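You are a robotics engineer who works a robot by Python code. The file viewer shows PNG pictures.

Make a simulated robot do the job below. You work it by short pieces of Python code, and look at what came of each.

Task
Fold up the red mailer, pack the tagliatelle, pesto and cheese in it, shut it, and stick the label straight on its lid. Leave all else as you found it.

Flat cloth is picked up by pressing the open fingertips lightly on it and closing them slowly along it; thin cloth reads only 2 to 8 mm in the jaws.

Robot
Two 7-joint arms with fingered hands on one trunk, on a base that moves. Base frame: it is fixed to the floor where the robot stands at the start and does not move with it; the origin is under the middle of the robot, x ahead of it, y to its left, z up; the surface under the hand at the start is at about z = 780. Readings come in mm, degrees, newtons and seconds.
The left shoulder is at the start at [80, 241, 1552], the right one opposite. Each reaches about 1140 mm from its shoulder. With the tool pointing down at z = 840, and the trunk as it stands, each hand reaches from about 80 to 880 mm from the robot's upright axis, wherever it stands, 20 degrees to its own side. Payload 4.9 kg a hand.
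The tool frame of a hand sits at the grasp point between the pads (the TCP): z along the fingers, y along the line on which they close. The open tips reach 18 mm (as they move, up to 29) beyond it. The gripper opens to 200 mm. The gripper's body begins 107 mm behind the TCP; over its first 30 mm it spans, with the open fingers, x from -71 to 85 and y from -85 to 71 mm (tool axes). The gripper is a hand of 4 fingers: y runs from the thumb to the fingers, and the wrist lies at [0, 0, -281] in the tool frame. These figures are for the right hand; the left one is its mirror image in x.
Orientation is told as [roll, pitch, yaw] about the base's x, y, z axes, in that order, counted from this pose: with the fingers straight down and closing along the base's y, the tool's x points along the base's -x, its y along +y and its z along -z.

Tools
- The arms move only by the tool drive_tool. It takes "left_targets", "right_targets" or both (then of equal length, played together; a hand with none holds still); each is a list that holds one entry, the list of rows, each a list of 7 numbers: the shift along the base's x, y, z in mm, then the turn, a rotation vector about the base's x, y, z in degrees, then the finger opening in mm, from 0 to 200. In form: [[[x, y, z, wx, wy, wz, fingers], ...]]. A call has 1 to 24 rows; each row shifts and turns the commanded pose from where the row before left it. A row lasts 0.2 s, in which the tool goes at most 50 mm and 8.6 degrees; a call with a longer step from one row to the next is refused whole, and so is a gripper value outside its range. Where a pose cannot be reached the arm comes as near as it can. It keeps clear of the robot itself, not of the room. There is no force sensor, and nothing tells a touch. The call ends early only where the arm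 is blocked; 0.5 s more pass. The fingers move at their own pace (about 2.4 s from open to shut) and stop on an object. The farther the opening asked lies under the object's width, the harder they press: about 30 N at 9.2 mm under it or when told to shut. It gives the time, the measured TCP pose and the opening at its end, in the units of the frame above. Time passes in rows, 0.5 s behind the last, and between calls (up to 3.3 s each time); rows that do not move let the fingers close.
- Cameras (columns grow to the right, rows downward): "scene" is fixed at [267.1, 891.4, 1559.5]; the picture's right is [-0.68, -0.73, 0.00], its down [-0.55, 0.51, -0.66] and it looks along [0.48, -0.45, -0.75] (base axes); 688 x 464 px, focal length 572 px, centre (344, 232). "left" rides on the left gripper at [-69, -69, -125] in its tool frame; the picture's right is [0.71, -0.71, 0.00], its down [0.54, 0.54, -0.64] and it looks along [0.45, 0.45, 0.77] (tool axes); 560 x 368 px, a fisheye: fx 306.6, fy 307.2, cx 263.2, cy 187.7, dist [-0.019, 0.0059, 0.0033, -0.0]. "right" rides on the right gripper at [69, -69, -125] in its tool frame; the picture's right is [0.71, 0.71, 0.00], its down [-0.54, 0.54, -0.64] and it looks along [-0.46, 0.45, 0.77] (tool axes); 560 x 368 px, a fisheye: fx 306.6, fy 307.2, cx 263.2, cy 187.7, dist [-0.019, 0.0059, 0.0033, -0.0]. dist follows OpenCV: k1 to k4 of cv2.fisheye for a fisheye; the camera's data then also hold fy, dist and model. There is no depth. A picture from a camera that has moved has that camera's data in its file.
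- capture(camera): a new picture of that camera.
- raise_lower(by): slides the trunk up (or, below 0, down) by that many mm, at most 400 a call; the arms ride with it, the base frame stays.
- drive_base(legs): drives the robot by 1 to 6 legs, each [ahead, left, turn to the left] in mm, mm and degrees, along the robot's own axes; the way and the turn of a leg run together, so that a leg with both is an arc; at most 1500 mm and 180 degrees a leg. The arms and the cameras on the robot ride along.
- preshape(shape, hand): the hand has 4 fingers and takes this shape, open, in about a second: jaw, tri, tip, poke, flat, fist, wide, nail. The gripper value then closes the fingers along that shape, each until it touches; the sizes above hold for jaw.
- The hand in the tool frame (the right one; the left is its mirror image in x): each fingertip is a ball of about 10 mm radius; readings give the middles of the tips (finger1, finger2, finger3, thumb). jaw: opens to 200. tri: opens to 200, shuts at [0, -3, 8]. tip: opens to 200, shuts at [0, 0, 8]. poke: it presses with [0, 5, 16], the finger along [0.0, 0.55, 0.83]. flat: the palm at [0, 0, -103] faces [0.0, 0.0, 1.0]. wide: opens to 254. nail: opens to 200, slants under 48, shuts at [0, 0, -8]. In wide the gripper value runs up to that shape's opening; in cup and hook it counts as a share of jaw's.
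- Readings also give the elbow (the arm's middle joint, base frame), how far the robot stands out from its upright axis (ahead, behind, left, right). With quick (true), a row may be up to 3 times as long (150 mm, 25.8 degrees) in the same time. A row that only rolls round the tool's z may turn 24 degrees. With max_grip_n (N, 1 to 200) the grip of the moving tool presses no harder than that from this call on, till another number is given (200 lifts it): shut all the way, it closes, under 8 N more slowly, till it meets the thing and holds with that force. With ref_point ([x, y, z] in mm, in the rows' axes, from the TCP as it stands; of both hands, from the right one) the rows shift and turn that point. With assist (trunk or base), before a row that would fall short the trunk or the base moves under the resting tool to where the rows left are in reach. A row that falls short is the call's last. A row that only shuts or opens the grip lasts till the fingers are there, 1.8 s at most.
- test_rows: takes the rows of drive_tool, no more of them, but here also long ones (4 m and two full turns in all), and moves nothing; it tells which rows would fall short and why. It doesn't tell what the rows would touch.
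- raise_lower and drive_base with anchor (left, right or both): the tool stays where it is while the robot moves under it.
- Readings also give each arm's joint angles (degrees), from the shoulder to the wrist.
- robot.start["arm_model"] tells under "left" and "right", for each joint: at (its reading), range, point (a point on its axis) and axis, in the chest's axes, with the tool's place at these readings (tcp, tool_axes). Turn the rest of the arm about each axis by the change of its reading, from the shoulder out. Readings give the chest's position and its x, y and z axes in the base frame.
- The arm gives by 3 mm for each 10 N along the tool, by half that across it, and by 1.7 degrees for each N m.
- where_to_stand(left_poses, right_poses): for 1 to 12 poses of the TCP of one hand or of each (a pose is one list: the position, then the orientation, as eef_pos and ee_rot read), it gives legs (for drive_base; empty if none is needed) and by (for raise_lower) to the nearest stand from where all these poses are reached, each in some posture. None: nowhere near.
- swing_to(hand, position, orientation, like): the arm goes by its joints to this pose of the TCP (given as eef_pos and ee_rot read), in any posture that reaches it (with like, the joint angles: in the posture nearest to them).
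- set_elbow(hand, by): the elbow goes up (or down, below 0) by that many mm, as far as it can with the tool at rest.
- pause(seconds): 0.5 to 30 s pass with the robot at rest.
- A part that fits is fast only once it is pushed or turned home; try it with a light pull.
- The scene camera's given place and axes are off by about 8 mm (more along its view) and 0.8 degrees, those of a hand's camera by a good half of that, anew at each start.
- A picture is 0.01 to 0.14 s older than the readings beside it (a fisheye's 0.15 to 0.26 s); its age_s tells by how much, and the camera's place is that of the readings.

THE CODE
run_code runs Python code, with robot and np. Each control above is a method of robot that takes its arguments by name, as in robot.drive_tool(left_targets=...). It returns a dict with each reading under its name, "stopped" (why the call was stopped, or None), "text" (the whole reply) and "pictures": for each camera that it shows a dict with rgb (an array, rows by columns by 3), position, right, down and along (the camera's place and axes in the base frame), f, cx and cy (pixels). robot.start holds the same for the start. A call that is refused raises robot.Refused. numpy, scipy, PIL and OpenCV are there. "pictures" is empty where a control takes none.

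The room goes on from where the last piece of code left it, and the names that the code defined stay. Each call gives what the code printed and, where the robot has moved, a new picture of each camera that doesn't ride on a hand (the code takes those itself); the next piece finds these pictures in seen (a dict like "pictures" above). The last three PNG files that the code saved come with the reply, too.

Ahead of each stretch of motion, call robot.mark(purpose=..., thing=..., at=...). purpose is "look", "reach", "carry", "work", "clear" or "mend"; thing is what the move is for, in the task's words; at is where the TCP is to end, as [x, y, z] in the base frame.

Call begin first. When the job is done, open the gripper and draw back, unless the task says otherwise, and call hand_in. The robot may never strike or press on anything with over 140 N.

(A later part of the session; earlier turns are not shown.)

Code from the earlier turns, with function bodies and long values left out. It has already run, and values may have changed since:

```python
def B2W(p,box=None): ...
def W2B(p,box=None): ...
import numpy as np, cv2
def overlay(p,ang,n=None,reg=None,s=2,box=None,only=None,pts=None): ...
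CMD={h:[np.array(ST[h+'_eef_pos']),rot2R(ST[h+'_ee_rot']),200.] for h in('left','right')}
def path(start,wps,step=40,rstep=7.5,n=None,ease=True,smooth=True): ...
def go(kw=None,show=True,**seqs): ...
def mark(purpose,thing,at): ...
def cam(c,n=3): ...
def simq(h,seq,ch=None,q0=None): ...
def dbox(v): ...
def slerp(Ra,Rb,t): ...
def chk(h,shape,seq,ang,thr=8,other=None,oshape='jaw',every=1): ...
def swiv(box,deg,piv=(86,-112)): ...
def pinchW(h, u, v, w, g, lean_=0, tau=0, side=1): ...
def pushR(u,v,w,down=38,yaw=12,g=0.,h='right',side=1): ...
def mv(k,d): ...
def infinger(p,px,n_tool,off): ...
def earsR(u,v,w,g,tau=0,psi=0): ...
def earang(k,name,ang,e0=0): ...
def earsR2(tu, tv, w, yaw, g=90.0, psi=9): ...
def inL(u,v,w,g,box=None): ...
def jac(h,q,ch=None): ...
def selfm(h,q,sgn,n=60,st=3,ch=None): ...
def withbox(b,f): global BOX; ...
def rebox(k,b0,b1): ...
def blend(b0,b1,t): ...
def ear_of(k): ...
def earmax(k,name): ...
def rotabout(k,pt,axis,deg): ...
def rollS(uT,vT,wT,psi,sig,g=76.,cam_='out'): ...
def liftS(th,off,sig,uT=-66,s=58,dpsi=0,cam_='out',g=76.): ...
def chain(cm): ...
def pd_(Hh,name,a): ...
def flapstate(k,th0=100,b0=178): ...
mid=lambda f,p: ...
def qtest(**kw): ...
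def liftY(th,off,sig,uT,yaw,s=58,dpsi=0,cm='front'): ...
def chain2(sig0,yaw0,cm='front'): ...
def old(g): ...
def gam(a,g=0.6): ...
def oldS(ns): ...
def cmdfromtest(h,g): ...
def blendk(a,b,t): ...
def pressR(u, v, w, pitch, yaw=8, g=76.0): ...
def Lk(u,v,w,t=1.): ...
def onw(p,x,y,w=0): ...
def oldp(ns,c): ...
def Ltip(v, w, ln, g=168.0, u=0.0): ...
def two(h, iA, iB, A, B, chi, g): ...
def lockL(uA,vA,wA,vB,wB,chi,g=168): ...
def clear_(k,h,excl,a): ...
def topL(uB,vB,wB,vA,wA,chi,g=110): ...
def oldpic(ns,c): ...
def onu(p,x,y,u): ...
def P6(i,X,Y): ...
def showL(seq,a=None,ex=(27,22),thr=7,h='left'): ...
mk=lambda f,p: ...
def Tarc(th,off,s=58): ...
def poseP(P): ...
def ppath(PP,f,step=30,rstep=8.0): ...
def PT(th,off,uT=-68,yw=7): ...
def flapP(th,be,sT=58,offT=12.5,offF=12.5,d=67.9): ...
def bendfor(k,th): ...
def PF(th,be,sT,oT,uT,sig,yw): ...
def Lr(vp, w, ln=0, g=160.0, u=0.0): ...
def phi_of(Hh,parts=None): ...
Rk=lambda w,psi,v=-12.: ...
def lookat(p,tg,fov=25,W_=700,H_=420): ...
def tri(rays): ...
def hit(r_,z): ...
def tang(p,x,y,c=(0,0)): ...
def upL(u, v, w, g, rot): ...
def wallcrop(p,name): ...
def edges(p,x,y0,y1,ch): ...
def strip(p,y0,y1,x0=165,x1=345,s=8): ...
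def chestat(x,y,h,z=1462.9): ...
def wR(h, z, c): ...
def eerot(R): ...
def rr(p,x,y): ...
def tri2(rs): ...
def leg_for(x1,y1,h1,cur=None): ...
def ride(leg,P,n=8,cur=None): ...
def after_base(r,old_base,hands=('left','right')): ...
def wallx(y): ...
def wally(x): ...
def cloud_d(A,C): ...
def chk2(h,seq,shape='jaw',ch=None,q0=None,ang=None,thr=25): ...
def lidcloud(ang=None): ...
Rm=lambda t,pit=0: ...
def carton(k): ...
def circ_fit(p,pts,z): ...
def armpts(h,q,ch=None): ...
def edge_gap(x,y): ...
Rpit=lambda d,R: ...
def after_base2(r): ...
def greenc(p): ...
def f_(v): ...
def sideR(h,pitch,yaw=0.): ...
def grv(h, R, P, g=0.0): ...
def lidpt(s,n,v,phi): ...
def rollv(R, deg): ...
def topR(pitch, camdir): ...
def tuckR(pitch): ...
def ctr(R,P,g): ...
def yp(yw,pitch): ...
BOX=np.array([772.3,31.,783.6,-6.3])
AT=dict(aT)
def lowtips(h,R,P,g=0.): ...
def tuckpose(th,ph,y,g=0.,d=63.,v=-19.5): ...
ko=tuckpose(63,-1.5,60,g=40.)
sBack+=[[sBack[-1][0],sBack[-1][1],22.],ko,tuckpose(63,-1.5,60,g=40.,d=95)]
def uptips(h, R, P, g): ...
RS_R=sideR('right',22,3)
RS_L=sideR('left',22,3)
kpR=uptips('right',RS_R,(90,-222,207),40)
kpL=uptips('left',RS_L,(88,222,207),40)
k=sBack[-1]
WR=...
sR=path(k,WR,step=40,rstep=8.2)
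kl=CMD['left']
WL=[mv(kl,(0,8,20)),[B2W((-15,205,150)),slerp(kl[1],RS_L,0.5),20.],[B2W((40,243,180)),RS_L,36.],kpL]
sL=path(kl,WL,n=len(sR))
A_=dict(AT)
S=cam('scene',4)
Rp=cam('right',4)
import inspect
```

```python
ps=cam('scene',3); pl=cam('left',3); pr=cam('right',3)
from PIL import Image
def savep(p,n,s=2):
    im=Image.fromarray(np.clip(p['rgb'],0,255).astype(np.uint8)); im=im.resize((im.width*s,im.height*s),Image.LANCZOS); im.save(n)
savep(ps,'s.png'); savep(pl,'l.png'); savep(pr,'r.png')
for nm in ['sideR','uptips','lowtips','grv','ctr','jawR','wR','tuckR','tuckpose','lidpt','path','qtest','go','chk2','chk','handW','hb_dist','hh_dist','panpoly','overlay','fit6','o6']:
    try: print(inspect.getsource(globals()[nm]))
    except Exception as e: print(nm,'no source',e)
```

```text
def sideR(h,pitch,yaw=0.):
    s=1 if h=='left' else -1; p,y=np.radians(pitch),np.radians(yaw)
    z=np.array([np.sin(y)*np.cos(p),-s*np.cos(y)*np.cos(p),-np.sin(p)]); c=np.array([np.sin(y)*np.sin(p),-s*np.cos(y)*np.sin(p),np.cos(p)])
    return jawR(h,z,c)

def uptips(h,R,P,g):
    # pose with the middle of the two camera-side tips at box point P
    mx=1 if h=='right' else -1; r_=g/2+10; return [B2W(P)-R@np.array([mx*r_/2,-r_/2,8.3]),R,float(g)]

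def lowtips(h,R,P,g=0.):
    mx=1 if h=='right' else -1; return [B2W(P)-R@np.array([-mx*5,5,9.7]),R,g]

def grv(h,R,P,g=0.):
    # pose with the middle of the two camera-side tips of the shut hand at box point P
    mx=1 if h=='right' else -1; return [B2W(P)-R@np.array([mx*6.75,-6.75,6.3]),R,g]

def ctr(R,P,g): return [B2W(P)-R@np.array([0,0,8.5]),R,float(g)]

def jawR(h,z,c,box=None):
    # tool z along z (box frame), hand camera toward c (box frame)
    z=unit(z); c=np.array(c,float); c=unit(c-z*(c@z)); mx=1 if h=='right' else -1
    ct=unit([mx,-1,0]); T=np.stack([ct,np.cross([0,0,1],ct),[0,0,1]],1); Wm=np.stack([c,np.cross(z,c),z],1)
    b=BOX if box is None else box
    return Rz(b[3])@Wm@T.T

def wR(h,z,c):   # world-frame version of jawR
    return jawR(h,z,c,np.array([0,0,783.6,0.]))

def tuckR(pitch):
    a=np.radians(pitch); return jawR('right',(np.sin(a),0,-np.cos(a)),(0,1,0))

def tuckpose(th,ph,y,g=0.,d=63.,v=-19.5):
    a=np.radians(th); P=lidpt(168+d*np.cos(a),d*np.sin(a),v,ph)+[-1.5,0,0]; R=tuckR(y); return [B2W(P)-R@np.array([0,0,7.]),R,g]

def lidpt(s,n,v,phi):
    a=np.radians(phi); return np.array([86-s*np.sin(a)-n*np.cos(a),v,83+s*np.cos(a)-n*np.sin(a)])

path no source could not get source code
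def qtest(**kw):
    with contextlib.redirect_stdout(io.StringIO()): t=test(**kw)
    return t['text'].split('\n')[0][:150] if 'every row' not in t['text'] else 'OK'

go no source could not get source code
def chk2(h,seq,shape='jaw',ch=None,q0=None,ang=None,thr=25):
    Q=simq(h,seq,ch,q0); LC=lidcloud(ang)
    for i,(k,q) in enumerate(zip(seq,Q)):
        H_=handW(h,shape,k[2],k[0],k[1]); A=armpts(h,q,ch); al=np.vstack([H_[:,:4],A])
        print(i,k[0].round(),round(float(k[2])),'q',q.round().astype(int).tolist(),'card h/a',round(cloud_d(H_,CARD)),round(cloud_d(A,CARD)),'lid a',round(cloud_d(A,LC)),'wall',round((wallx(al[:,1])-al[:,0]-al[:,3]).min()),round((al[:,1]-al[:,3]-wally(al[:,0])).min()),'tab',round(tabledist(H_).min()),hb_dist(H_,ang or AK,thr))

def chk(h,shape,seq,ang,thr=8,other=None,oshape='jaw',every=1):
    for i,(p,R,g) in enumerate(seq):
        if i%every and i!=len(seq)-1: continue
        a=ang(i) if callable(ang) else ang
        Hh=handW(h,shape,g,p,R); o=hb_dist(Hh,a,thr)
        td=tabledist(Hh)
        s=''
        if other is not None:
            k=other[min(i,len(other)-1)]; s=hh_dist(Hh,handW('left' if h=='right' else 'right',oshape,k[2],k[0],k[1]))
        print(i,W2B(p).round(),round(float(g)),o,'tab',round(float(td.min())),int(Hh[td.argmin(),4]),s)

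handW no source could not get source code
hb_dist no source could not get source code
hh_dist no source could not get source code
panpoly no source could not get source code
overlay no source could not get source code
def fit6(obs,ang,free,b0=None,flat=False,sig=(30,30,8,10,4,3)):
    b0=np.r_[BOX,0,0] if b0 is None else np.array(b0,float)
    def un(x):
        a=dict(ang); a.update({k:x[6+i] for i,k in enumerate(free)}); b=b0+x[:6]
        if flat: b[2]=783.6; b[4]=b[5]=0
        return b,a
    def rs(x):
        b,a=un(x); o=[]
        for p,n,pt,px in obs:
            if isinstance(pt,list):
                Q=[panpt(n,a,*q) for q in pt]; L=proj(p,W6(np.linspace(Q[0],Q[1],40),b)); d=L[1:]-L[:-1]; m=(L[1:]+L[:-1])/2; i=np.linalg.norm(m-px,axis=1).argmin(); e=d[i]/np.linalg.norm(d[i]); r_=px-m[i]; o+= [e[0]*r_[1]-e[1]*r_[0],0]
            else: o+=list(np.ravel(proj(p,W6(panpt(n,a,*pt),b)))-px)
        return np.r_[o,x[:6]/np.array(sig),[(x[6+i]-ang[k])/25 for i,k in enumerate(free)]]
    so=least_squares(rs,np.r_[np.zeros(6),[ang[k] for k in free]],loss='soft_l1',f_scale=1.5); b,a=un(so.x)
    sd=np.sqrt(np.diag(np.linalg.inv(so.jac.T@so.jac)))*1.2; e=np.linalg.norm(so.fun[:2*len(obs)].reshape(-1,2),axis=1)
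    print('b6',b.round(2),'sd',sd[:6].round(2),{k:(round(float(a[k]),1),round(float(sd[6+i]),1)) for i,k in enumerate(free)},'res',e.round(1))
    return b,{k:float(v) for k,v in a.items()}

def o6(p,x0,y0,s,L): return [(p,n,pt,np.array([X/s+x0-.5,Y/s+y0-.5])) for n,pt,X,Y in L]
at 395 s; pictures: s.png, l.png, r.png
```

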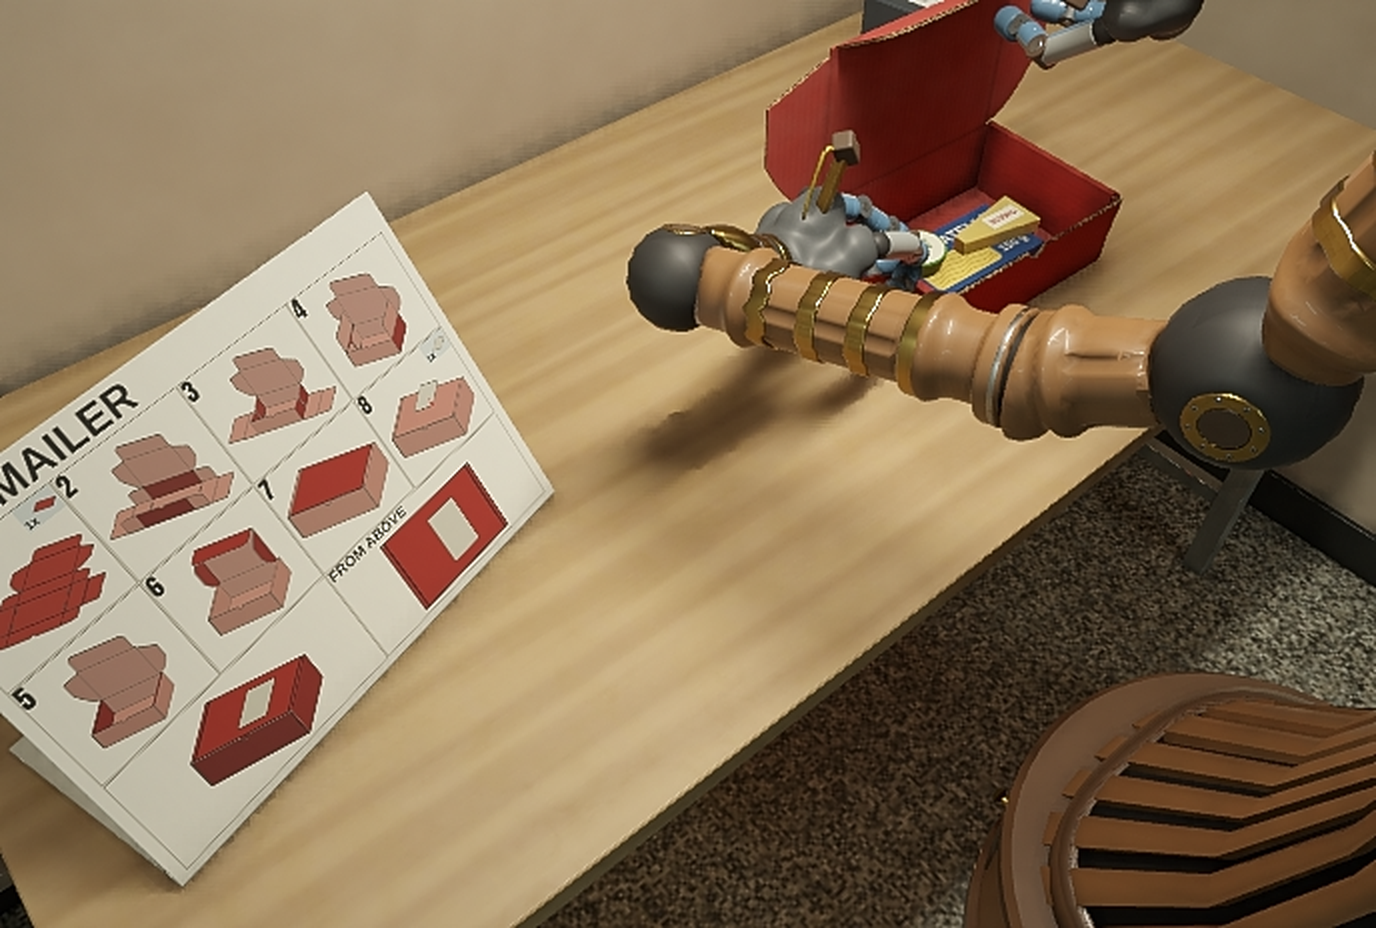

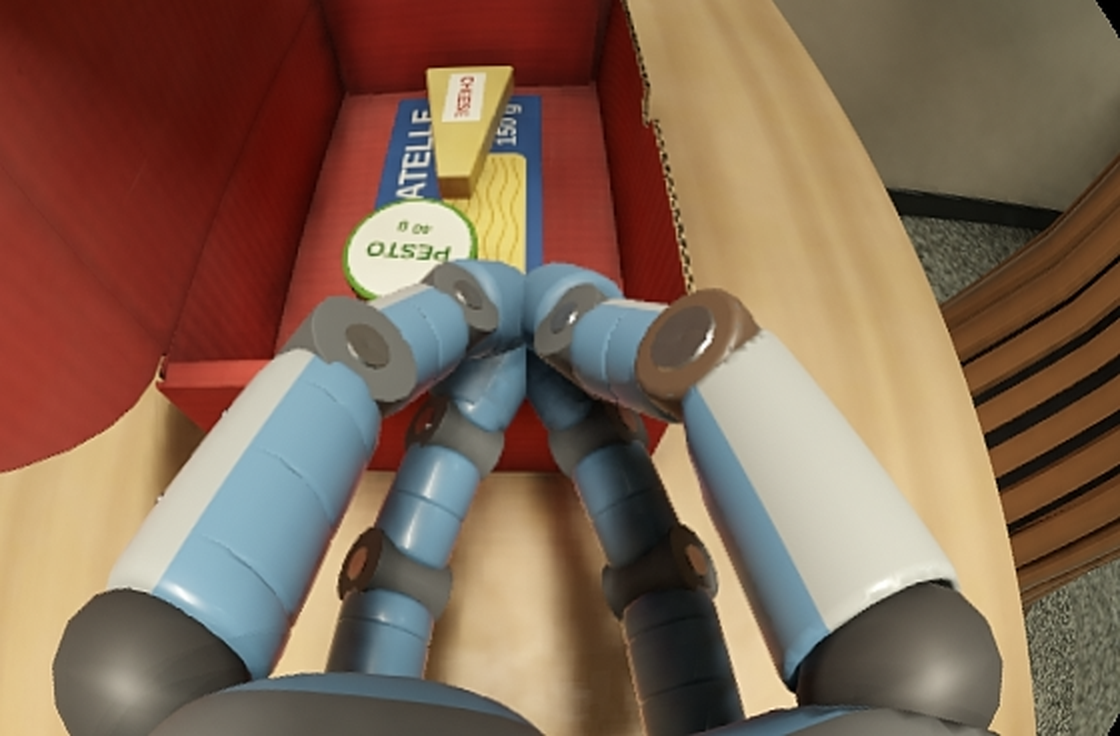

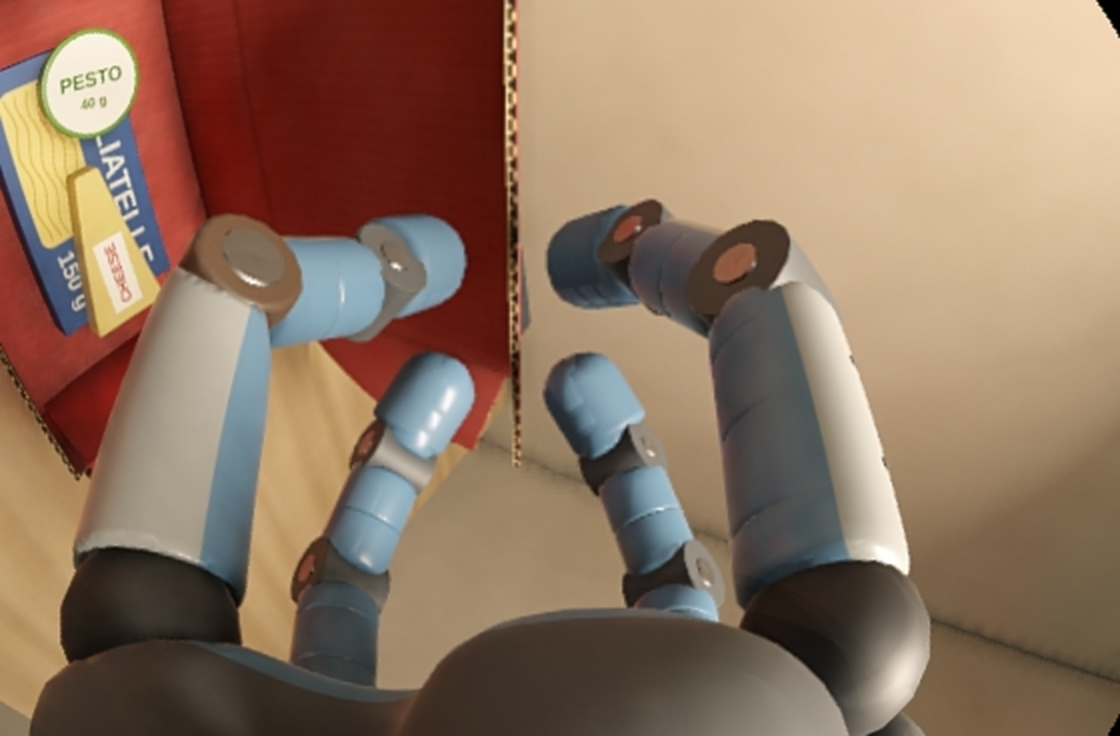

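```python
def st(h): return [CMD[h][0].copy(),CMD[h][1].copy(),float(CMD[h][2])]
kpR=uptips('right',sideR('right',22,5),(90,-218,207),40); kpL=uptips('left',sideR('left',22,5),(88,218,207),40)
r0=st('right'); l0=st('left')
wR_=[[B2W((-18,-95,292)),slerp(r0[1],kpR[1],.25),40.],[B2W((-8,-190,258)),slerp(r0[1],kpR[1],.6),40.],[B2W((40,-240,212)),slerp(r0[1],kpR[1],.9),40.],kpR]
wL_=[[l0[0]+dbox((0,8,20)),l0[1],0.],[B2W((-15,205,150)),slerp(l0[1],kpL[1],.5),20.],[B2W((40,243,180)),slerp(l0[1],kpL[1],.9),40.],kpL]
sR_=path(r0,wR_,n=16); sL_=path(l0,wL_,n=16)
print(qtest(left=sL_,right=sR_))
chk2('right',sR_,ang=A_); chk2('left',sL_,ang=A_)
print(W2B(r0[0]),W2B(l0[0]))
```

```text
OK
0 [ 761.    2. 1085.] 40 q [-20, -11, -13, 125, -30, -63, 77, 0] card h/a 539 621 lid a 161 wall 433 302 tab 268 {'tuck': (17.4, 17)}
1 [ 753.  -19. 1083.] 40 q [-18, -13, -9, 128, -19, -63, 71, 0] card h/a 569 652 lid a 163 wall 439 302 tab 265 {'tuck': (15.7, 17)}
2 [ 747.  -39. 1080.] 40 q [-16, -14, -5, 130, -7, -64, 66, 0] card h/a 590 681 lid a 162 wall 443 302 tab 261 {'tuck': (13.7, 17)}
3 [ 744.  -58. 1076.] 40 q [-13, -14, 0, 131, 5, -67, 60, 0] card h/a 610 708 lid a 160 wall 443 302 tab 257 {'tuck': (13.4, 17)}
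4 [ 744.  -78. 1072.] 40 q [-11, -12, 4, 130, 16, -71, 55, 0] card h/a 630 734 lid a 160 wall 441 302 tab 252 {'tuck': (15.8, 7)}
5 [ 744.  -98. 1066.] 40 q [-9, -11, 9, 128, 26, -75, 51, 0] card h/a 650 760 lid a 162 wall 439 302 tab 245 {'tuck': (14.0, 7)}
6 [ 744. -117. 1059.] 40 q [-6, -8, 12, 125, 34, -80, 48, 0] card h/a 668 784 lid a 166 wall 436 266 tab 238 {'tuck': (19.5, 7)}
7 [ 744. -136. 1052.] 40 q [-4, -6, 16, 121, 41, -85, 45, 0] card h/a 685 807 lid a 175 wall 433 227 tab 230 {}
8 [ 744. -152. 1044.] 40 q [-2, -3, 18, 116, 47, -91, 43, 0] card h/a 700 829 lid a 185 wall 430 191 tab 222 {}
9 [ 745. -168. 1035.] 40 q [0, 1, 20, 111, 51, -96, 41, 0] card h/a 715 848 lid a 196 wall 426 157 tab 214 {}
10 [ 751. -185. 1026.] 40 q [2, 5, 22, 103, 53, -101, 39, 0] card h/a 729 866 lid a 199 wall 417 124 tab 204 {}
11 [ 762. -200. 1015.] 40 q [4, 9, 24, 95, 55, -105, 37, 0] card h/a 741 876 lid a 193 wall 404 94 tab 193 {}
12 [ 775. -210. 1004.] 40 q [6, 14, 24, 86, 55, -108, 35, 0] card h/a 748 872 lid a 186 wall 387 71 tab 182 {}
13 [ 792. -212.  992.] 40 q [7, 19, 24, 76, 55, -110, 33, 0] card h/a 748 871 lid a 175 wall 367 57 tab 171 {}
14 [ 821. -211.  979.] 40 q [9, 26, 24, 62, 53, -110, 30, 0] card h/a 744 874 lid a 161 wall 330 51 tab 159 {'dR': (16.3, 7)}
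15 [ 835. -211.  974.] 40 q [11, 29, 23, 55, 52, -109, 28, 0] card h/a 743 877 lid a 157 wall 314 49 tab 154 {'dR': (19.7, 7)}
0 [746. 172. 893.] 0 q [15, 10, 3, 70, 64, -102, 29, 0] card h/a 139 143 lid a 122 wall 409 717 tab 87 {'eFL': (8.9, 27), 'oL': (4.6, 17), 'sL': (3.4, 27), 'iL': (6.5, 27)}
1 [746. 178. 905.] 0 q [16, 10, 3, 72, 64, -104, 30, 0] card h/a 140 144 lid a 126 wall 409 722 tab 99 {'eFL': (22.1, 27), 'oL': (17.6, 27), 'sL': (16.7, 27), 'iL': (20.3, 27)}
2 [749. 187. 913.] 4 q [16, 10, 3, 73, 64, -105, 31, 0] card h/a 137 141 lid a 132 wall 408 731 tab 105 {}
3 [755. 200. 919.] 8 q [17, 11, 4, 73, 64, -106, 31, 0] card h/a 130 134 lid a 139 wall 404 744 tab 109 {}
4 [762. 213. 924.] 12 q [18, 12, 5, 72, 64, -107, 31, 0] card h/a 121 126 lid a 146 wall 398 757 tab 113 {}
5 [771. 226. 928.] 16 q [19, 13, 5, 71, 63, -108, 31, 0] card h/a 112 117 lid a 153 wall 391 770 tab 116 {}
6 [780. 236. 934.] 20 q [19, 14, 5, 70, 63, -108, 31, 0] card h/a 106 110 lid a 158 wall 384 781 tab 120 {}
7 [789. 245. 940.] 24 q [20, 15, 6, 69, 63, -109, 31, 0] card h/a 99 103 lid a 162 wall 376 785 tab 125 {}
8 [800. 253. 946.] 28 q [20, 17, 6, 68, 63, -109, 31, 0] card h/a 92 96 lid a 166 wall 367 785 tab 130 {}
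9 [813. 261. 953.] 32 q [21, 19, 6, 67, 63, -109, 31, 0] card h/a 84 88 lid a 170 wall 356 785 tab 135 {}
10 [825. 266. 959.] 36 q [21, 20, 6, 65, 63, -109, 31, 0] card h/a 76 80 lid a 173 wall 344 785 tab 140 {}
11 [838. 268. 963.] 40 q [21, 22, 6, 63, 62, -108, 32, 0] card h/a 68 73 lid a 173 wall 333 785 tab 143 {}
12 [851. 267. 967.] 40 q [21, 24, 6, 61, 62, -108, 32, 0] card h/a 61 66 lid a 170 wall 320 785 tab 147 {}
13 [864. 263. 971.] 40 q [20, 25, 6, 59, 62, -107, 31, 0] card h/a 54 58 lid a 166 wall 307 785 tab 150 {'dL': (21.2, 7)}
14 [878. 257. 973.] 40 q [20, 27, 6, 56, 62, -106, 31, 0] card h/a 48 53 lid a 160 wall 293 785 tab 153 {'dL': (20.0, 7)}
15 [884. 254. 974.] 40 q [19, 28, 6, 55, 62, -105, 31, 0] card h/a 47 51 lid a 157 wall 287 785 tab 154 {'dL': (19.4, 37)}
[ -5.05 -19.5  302.16] [-42.   135.34 101.69]
at 395 s; pictures: scene
```

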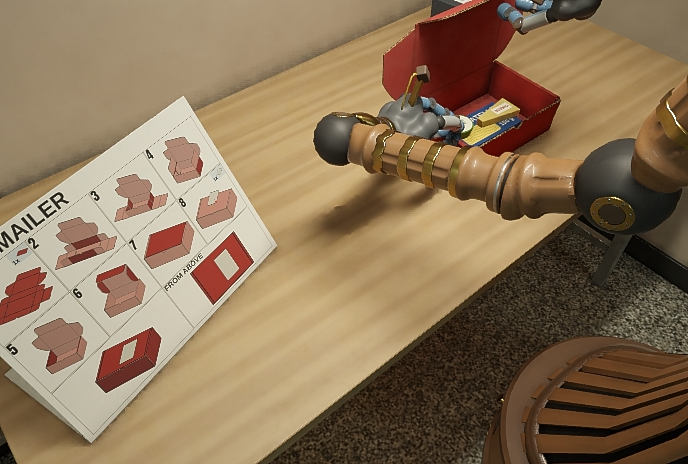

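```python
mark('reach','dust flaps of the red mailer',kpR[0])
assert qtest(left=sL_,right=sR_)=='OK'
r=go(left=sL_,right=sR_,kw=dict(max_grip_n=25))
ps=cam('scene',3); pl=cam('left',3); pr=cam('right',3)
overlay(ps,A_,'s.png',(340,0,620,190),4); overlay(pl,A_,'l.png'); overlay(pr,A_,'r.png')
```

```text
["left joints allow a turn about the tool's z of: [200.0, -140.0]", "right joints allow a turn about the tool's z of: [150.0, -200.0]"]
t 398.5 stopped None base [169.8, 101.5, -5.8] chest [169.8, 98.3, 1543.9]
left p [884.4 255.1 975.1] box [ 86.8 235.  191.5] err [0.4 1.4 1.1] rerr [ 0.3 -0.4  0.4] g 39.6 
   q [19.1, 26.2, 6.4, 58.9, 62.2, -105.6, 32.1] elbow [493.8, 384.7, 1161.9] 
   tips [[-29.5, -0.1, 8.3], [0.5, 29.7, 8.2], [28.6, 0.0, 7.4], [0.8, -29.3, 8.1]]
right p [ 836.  -212.7  975.4] box [  90.1 -235.2  191.8] err [ 1.2 -1.8  1.4] rerr [-0.4  0.4 -0. ] g 39.7 
   q [10.8, 28.1, 22.0, 57.8, 53.4, -109.7, 29.8] elbow [443.7, -236.4, 1167.0] 
   tips [[28.8, -0.2, 7.7], [0.2, 30.1, 9.2], [-28.5, 0.6, 8.2], [0.3, -29.9, 8.2]]
at 399 s; pictures: scene, s.png, l.png, r.png
```

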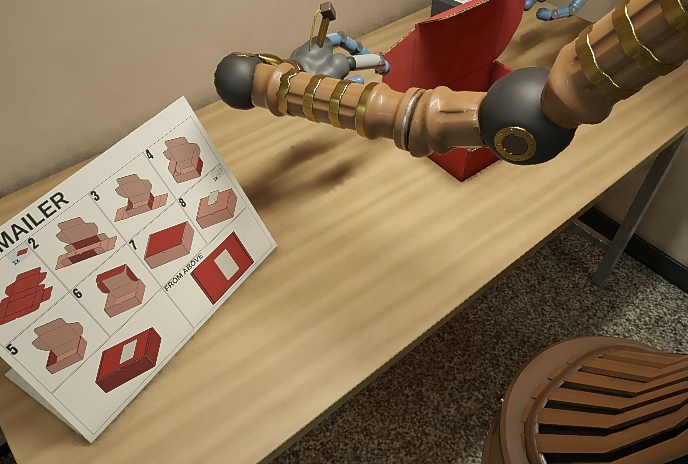

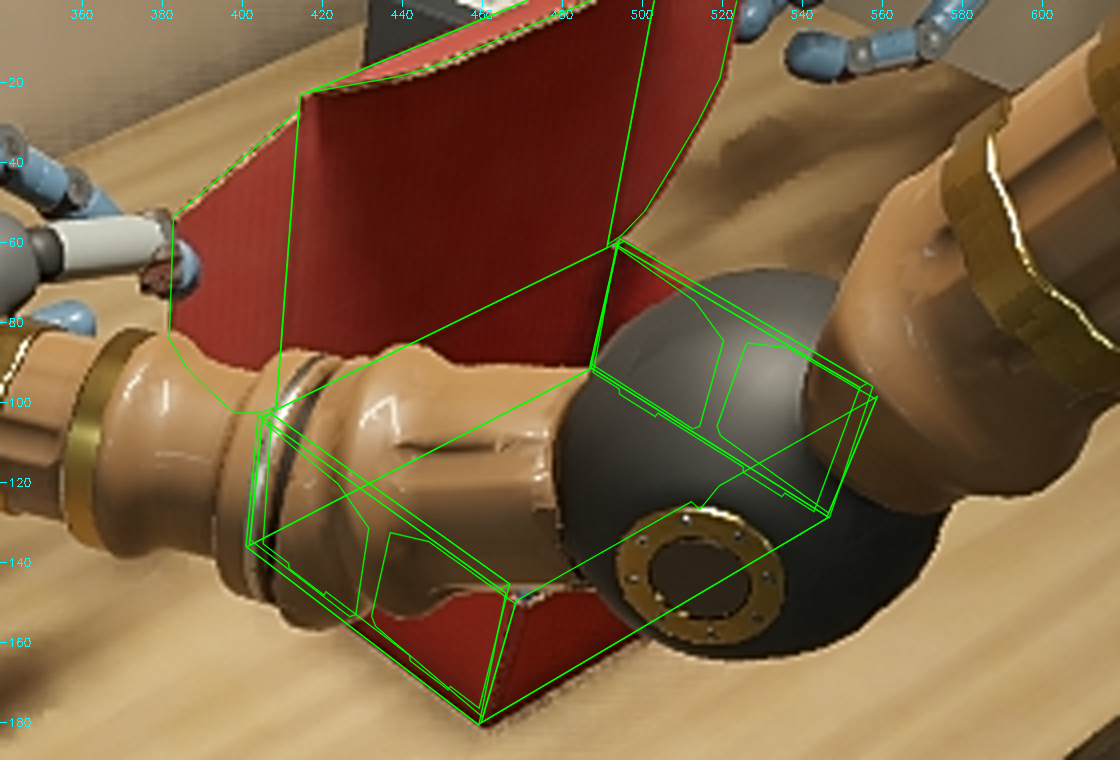

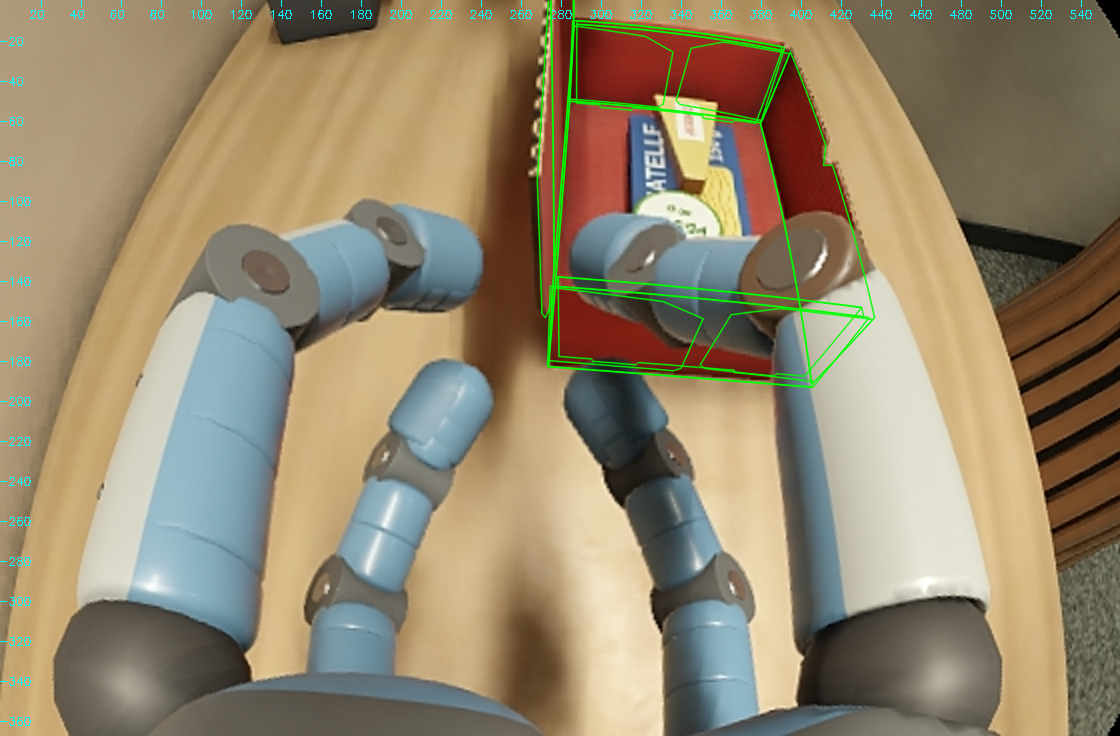

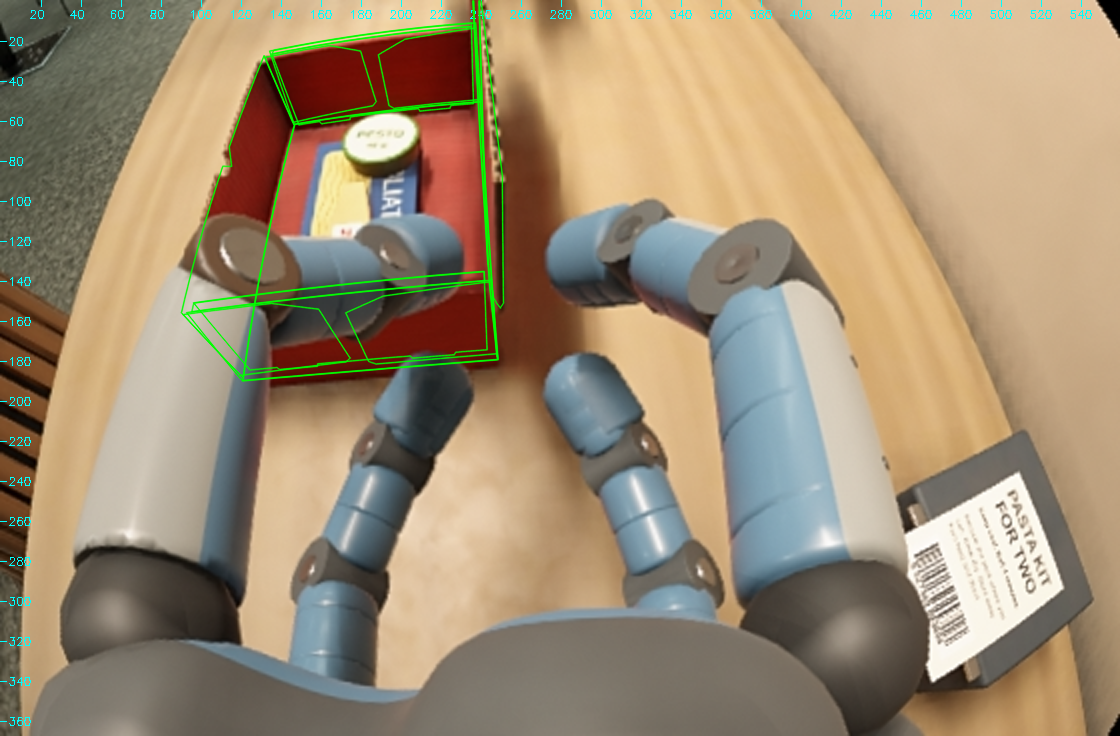

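```python
RL1=pr; LL1=pl
def fpt(h,th,phi=-2.,s=125.,d=56.,c=0.,off=0.):
    sg=1 if h=='left' else -1; a=np.radians(th)
    return lidpt(s,d*np.sin(a)-off*np.cos(a),sg*(121+d*np.cos(a)+off*np.sin(a)-c),phi)
DV=-1.5
def pinchpose(h,th,yaw,c=0.,phi=-2.,du=0.):
    k=uptips(h,sideR(h,22,yaw),fpt(h,th,phi,d=55,c=c)+[du,DV,0],10); k[2]=0.; return k
kR=pinchpose('right',-2,5,du=-1); kL=pinchpose('left',0.5,5)
print(W2B(kR[0]),W2B(kL[0]))
plan=[(3,12,2),(8,20,4),(15,27,5),(22,32,5),(29,36,5),(36,39,5),(43,40,5),(50,40,5),(57,40,5),(64,40,5),(70,40,5),(76,40,5),(81,41,5)]
fR=[pinchpose('right',t,y,c) for t,y,c in plan]; fL=[pinchpose('left',t,y,c) for t,y,c in plan]
def g10(k): return [k[0],k[1],10.]
for h,seq in (('right',fR),('left',fL)):
    chk(h,'jaw',[g10(k) for k in seq],lambda i:dict(A_,dL=plan[i][0],dR=plan[i][0]),thr=12)
aR=path(st('right'),[[kR[0],kR[1],40.]],n=4); aL=path(st('left'),[[kL[0],kL[1],40.]],n=4)
print(qtest(left=aL+[kL]+fL,right=aR+[kR]+fR))
chk2('right',aR[-1:]+fR[::3],ang=A_,thr=0); chk2('left',aL[-1:]+fL[::3],ang=A_,thr=0)
```

```text
[  90.26 -189.09  201.13] [ 88.87 186.12 201.22]
0 [  85. -187.  201.] 10 {'dR': (-1.3, 37)} tab 175 11 
1 [  79. -184.  201.] 10 {'dR': (-1.8, 17)} tab 175 11 
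2 [  71. -181.  202.] 10 {'dR': (-2.4, 17)} tab 175 11 
3 [  64. -178.  202.] 10 {'dR': (-2.5, 17)} tab 175 11 
4 [  57. -175.  202.] 10 {'dR': (-2.5, 17)} tab 176 11 
5 [  51. -171.  202.] 10 {'dR': (-2.4, 7)} tab 176 11 
6 [  45. -167.  203.] 10 {'dR': (-2.9, 7)} tab 176 11 
7 [  41. -162.  203.] 10 {'dR': (-3.4, 7)} tab 176 11 
8 [  37. -156.  203.] 10 {'dR': (-4.1, 7)} tab 176 11 
9 [  33. -151.  203.] 10 {'dR': (-4.9, 7)} tab 176 11 
10 [  31. -145.  203.] 10 {'dR': (-5.7, 7)} tab 177 11 
11 [  30. -140.  203.] 10 {'dR': (-6.6, 7)} tab 177 11 
12 [  28. -135.  203.] 10 {'dR': (-7.3, 7)} tab 177 11 
0 [ 85. 184. 201.] 10 {'dL': (-1.1, 37)} tab 175 11 
1 [ 79. 181. 201.] 10 {'dL': (-2.2, 17)} tab 175 11 
2 [ 71. 178. 202.] 10 {'dL': (-3.2, 17)} tab 175 11 
3 [ 64. 175. 202.] 10 {'dL': (-3.7, 17)} tab 175 11 
4 [ 57. 172. 202.] 10 {'dL': (-4.0, 17)} tab 176 11 
5 [ 51. 168. 202.] 10 {'dL': (-4.2, 7)} tab 176 11 
6 [ 45. 164. 203.] 10 {'dL': (-4.9, 7)} tab 176 11 
7 [ 41. 159. 203.] 10 {'dL': (-5.7, 7)} tab 176 11 
8 [ 37. 153. 203.] 10 {'dL': (-6.6, 7)} tab 176 11 
9 [ 33. 148. 203.] 10 {'dL': (-7.6, 7)} tab 176 11 
10 [ 31. 142. 203.] 10 {'dL': (-8.6, 7)} tab 177 11 
11 [ 30. 137. 203.] 10 {'dL': (-9.5, 7)} tab 177 11 
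12 [ 28. 132. 203.] 10 {'dL': (-10.2, 7)} tab 177 11 
OK
0 [ 841. -167.  985.] 40 q [6, 26, 22, 62, 56, -107, 33, 0] card h/a 701 848 lid a 116 wall 311 94 tab 165 {}
1 [ 836. -164.  985.] 0 q [3, 20, 25, 70, 59, -103, 39, 0] card h/a 703 842 lid a 116 wall 331 102 tab 179 {'dR': (-10.6, 17)}
2 [ 816. -153.  986.] 0 q [-6, 4, 28, 91, 65, -82, 53, 0] card h/a 693 816 lid a 126 wall 371 148 tab 179 {}
3 [ 799. -140.  986.] 0 q [-10, -4, 26, 99, 66, -69, 60, 0] card h/a 681 796 lid a 139 wall 391 183 tab 180 {}
4 [ 789. -122.  987.] 0 q [-11, -6, 24, 101, 66, -67, 61, 0] card h/a 665 782 lid a 142 wall 402 199 tab 180 {}
5 [ 786. -106.  987.] 0 q [-12, -8, 22, 102, 65, -63, 63, 0] card h/a 650 766 lid a 134 wall 407 218 tab 180 {}
0 [881. 206. 985.] 40 q [15, 25, 6, 62, 64, -103, 36, 0] card h/a 85 90 lid a 113 wall 286 754 tab 165 {}
1 [877. 204. 985.] 0 q [14, 19, 8, 71, 65, -98, 41, 0] card h/a 108 112 lid a 112 wall 306 758 tab 179 {'dL': (-6.7, 17)}
2 [855. 198. 986.] 0 q [9, 4, 10, 91, 66, -80, 54, 0] card h/a 201 205 lid a 121 wall 355 749 tab 179 {'dL': (-0.3, 1)}
3 [835. 189. 986.] 0 q [7, -4, 9, 99, 65, -70, 60, 0] card h/a 249 256 lid a 133 wall 376 738 tab 180 {}
4 [822. 174. 987.] 0 q [6, -6, 8, 101, 64, -68, 61, 0] card h/a 267 273 lid a 136 wall 389 722 tab 180 {}
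5 [815. 159. 987.] 0 q [5, -7, 6, 102, 64, -65, 62, 0] card h/a 284 290 lid a 132 wall 395 706 tab 180 {}
at 399 s; pictures: scene
```

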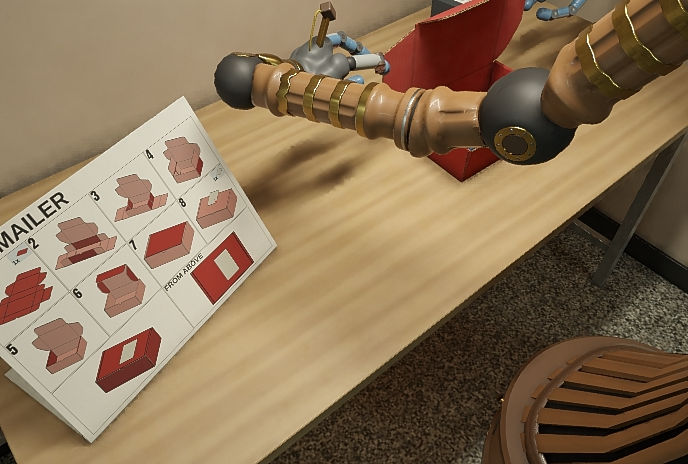

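```python
mark('reach','dust flaps of the red mailer',kR[0])
r=go(left=aL+[kL],right=aR+[kR],kw=dict(max_grip_n=25))
ps=cam('scene',3); pl=cam('left',3); pr=cam('right',3)
overlay(ps,A_,'s.png',(340,0,620,190),4); overlay(pl,A_,'l.png'); overlay(pr,A_,'r.png')
```

```text
["left joints allow a turn about the tool's z of: [210.0, -140.0]", "right joints allow a turn about the tool's z of: [140.0, -210.0]"]
t 401.4 stopped None base [169.9, 101.5, -5.8] chest [170.6, 97.8, 1543.7]
left p [879.1 204.8 985.8] box [ 87.1 184.5 202.2] err [-2.  -1.4  1. ] rerr [ 0.3 -0.3  0.2] g 6.6 
   q [14.7, 23.3, 6.3, 64.9, 64.1, -103.1, 36.9] elbow [480.1, 364.5, 1148.2] 
   tips [[-10.9, 1.0, 6.8], [-1.2, 13.0, 6.7], [10.8, 0.0, 6.9], [-0.2, -11.0, 7.5]]
right p [ 843.6 -167.1  983.4] box [  92.6 -189.1  199.8] err [ 2.3 -0.2 -1.3] rerr [-0.5  0.5 -0.1] g 10.0 
   q [5.7, 25.4, 22.1, 63.4, 55.9, -107.4, 34.4] elbow [434.0, -214.2, 1155.4] 
   tips [[11.0, 0.2, 7.0], [-0.1, 10.0, 8.4], [-11.7, -2.3, 6.3], [0.4, -13.9, 6.8]]
at 401 s; pictures: scene, s.png, l.png, r.png
```

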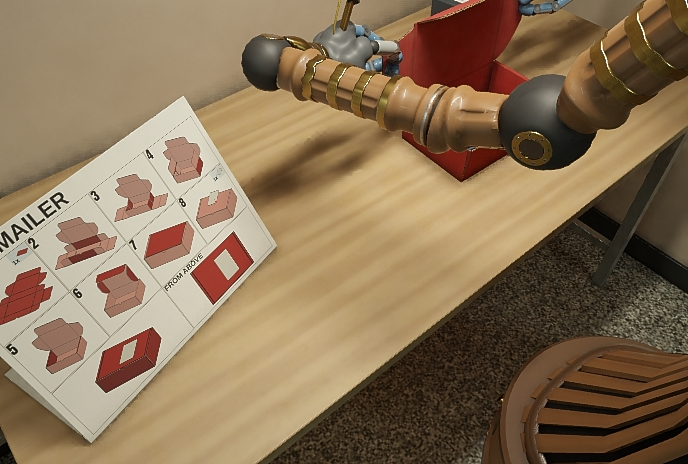

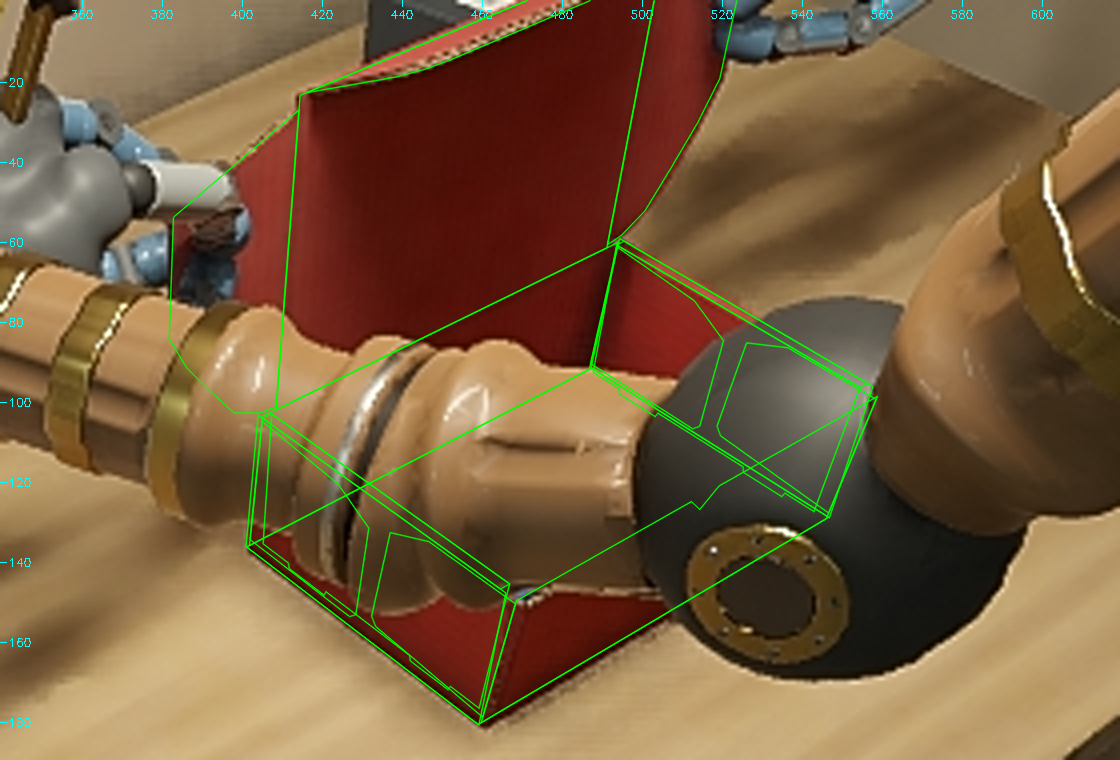

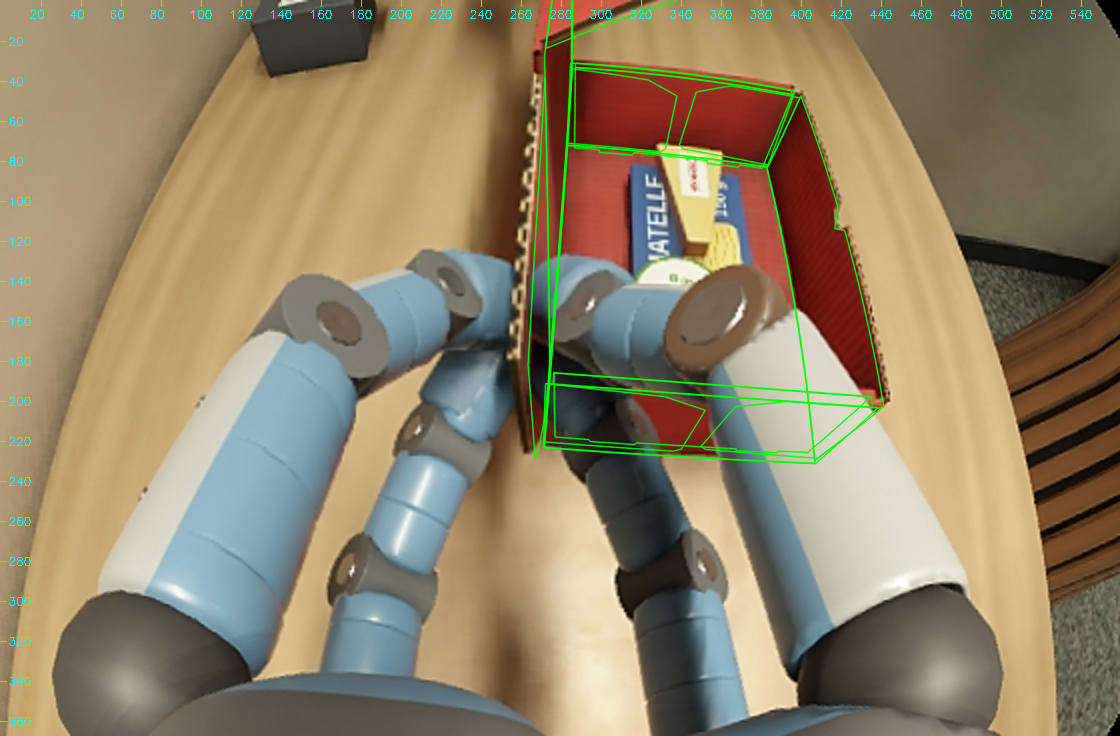

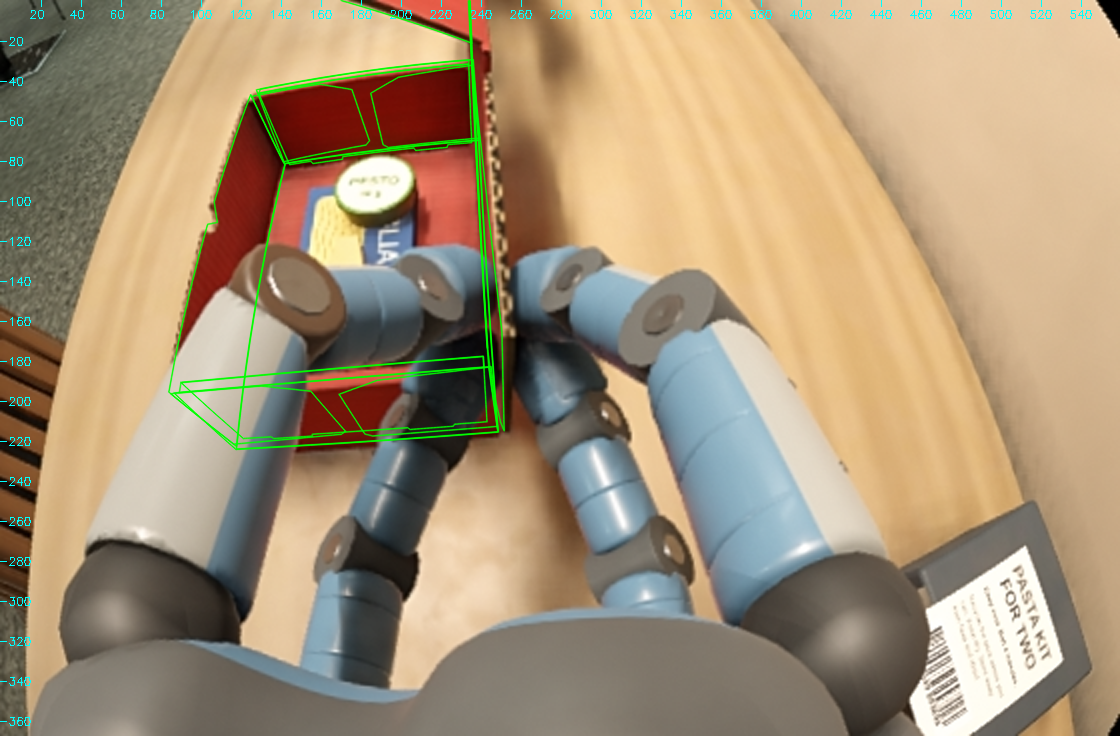

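```python
RL2=pr; LL2=pl
mark('work','dust flaps of the red mailer',fR[-1][0])
assert qtest(left=fL[:7],right=fR[:7])=='OK'
r=go(left=fL[:7],right=fR[:7])
ps=cam('scene',3); pl=cam('left',3); pr=cam('right',3)
A1=dict(A_,dL=43,dR=43)
overlay(ps,A1,'s.png',(340,0,620,190),4); overlay(pl,A1,'l.png'); overlay(pr,A1,'r.png')
```

```text
["left joints allow a turn about the tool's z of: [230.0, -110.0]", "right joints allow a turn about the tool's z of: [110.0, -230.0]"]
t 403.3 stopped None base [169.9, 101.5, -5.8] chest [167.0, 97.2, 1544.0]
left p [836.7 191.4 986.5] box [ 46.4 166.5 202.9] err [1.3 2.7 0.4] rerr [0.8 0.2 1. ] g 7.2 
   q [7.9, -4.2, 7.8, 100.2, 63.6, -69.3, 60.7] elbow [276.2, 336.4, 1093.9] 
   tips [[-11.0, 1.7, 6.9], [0.8, 11.8, 5.3], [10.5, -0.6, 6.9], [0.6, -9.6, 6.9]]
right p [ 799.4 -142.5  985.4] box [  46.  -169.5  201.8] err [ 0.3 -2.9 -0.7] rerr [-0.2  0.8 -0.7] g 9.9 
   q [-7.8, -4.1, 23.6, 99.5, 64.9, -69.5, 61.2] elbow [221.8, -164.7, 1095.8] 
   tips [[10.1, 0.2, 6.7], [-0.1, 10.0, 8.4], [-11.6, -2.1, 6.8], [0.3, -11.5, 4.7]]
at 403 s; pictures: scene, s.png, l.png, r.png
```

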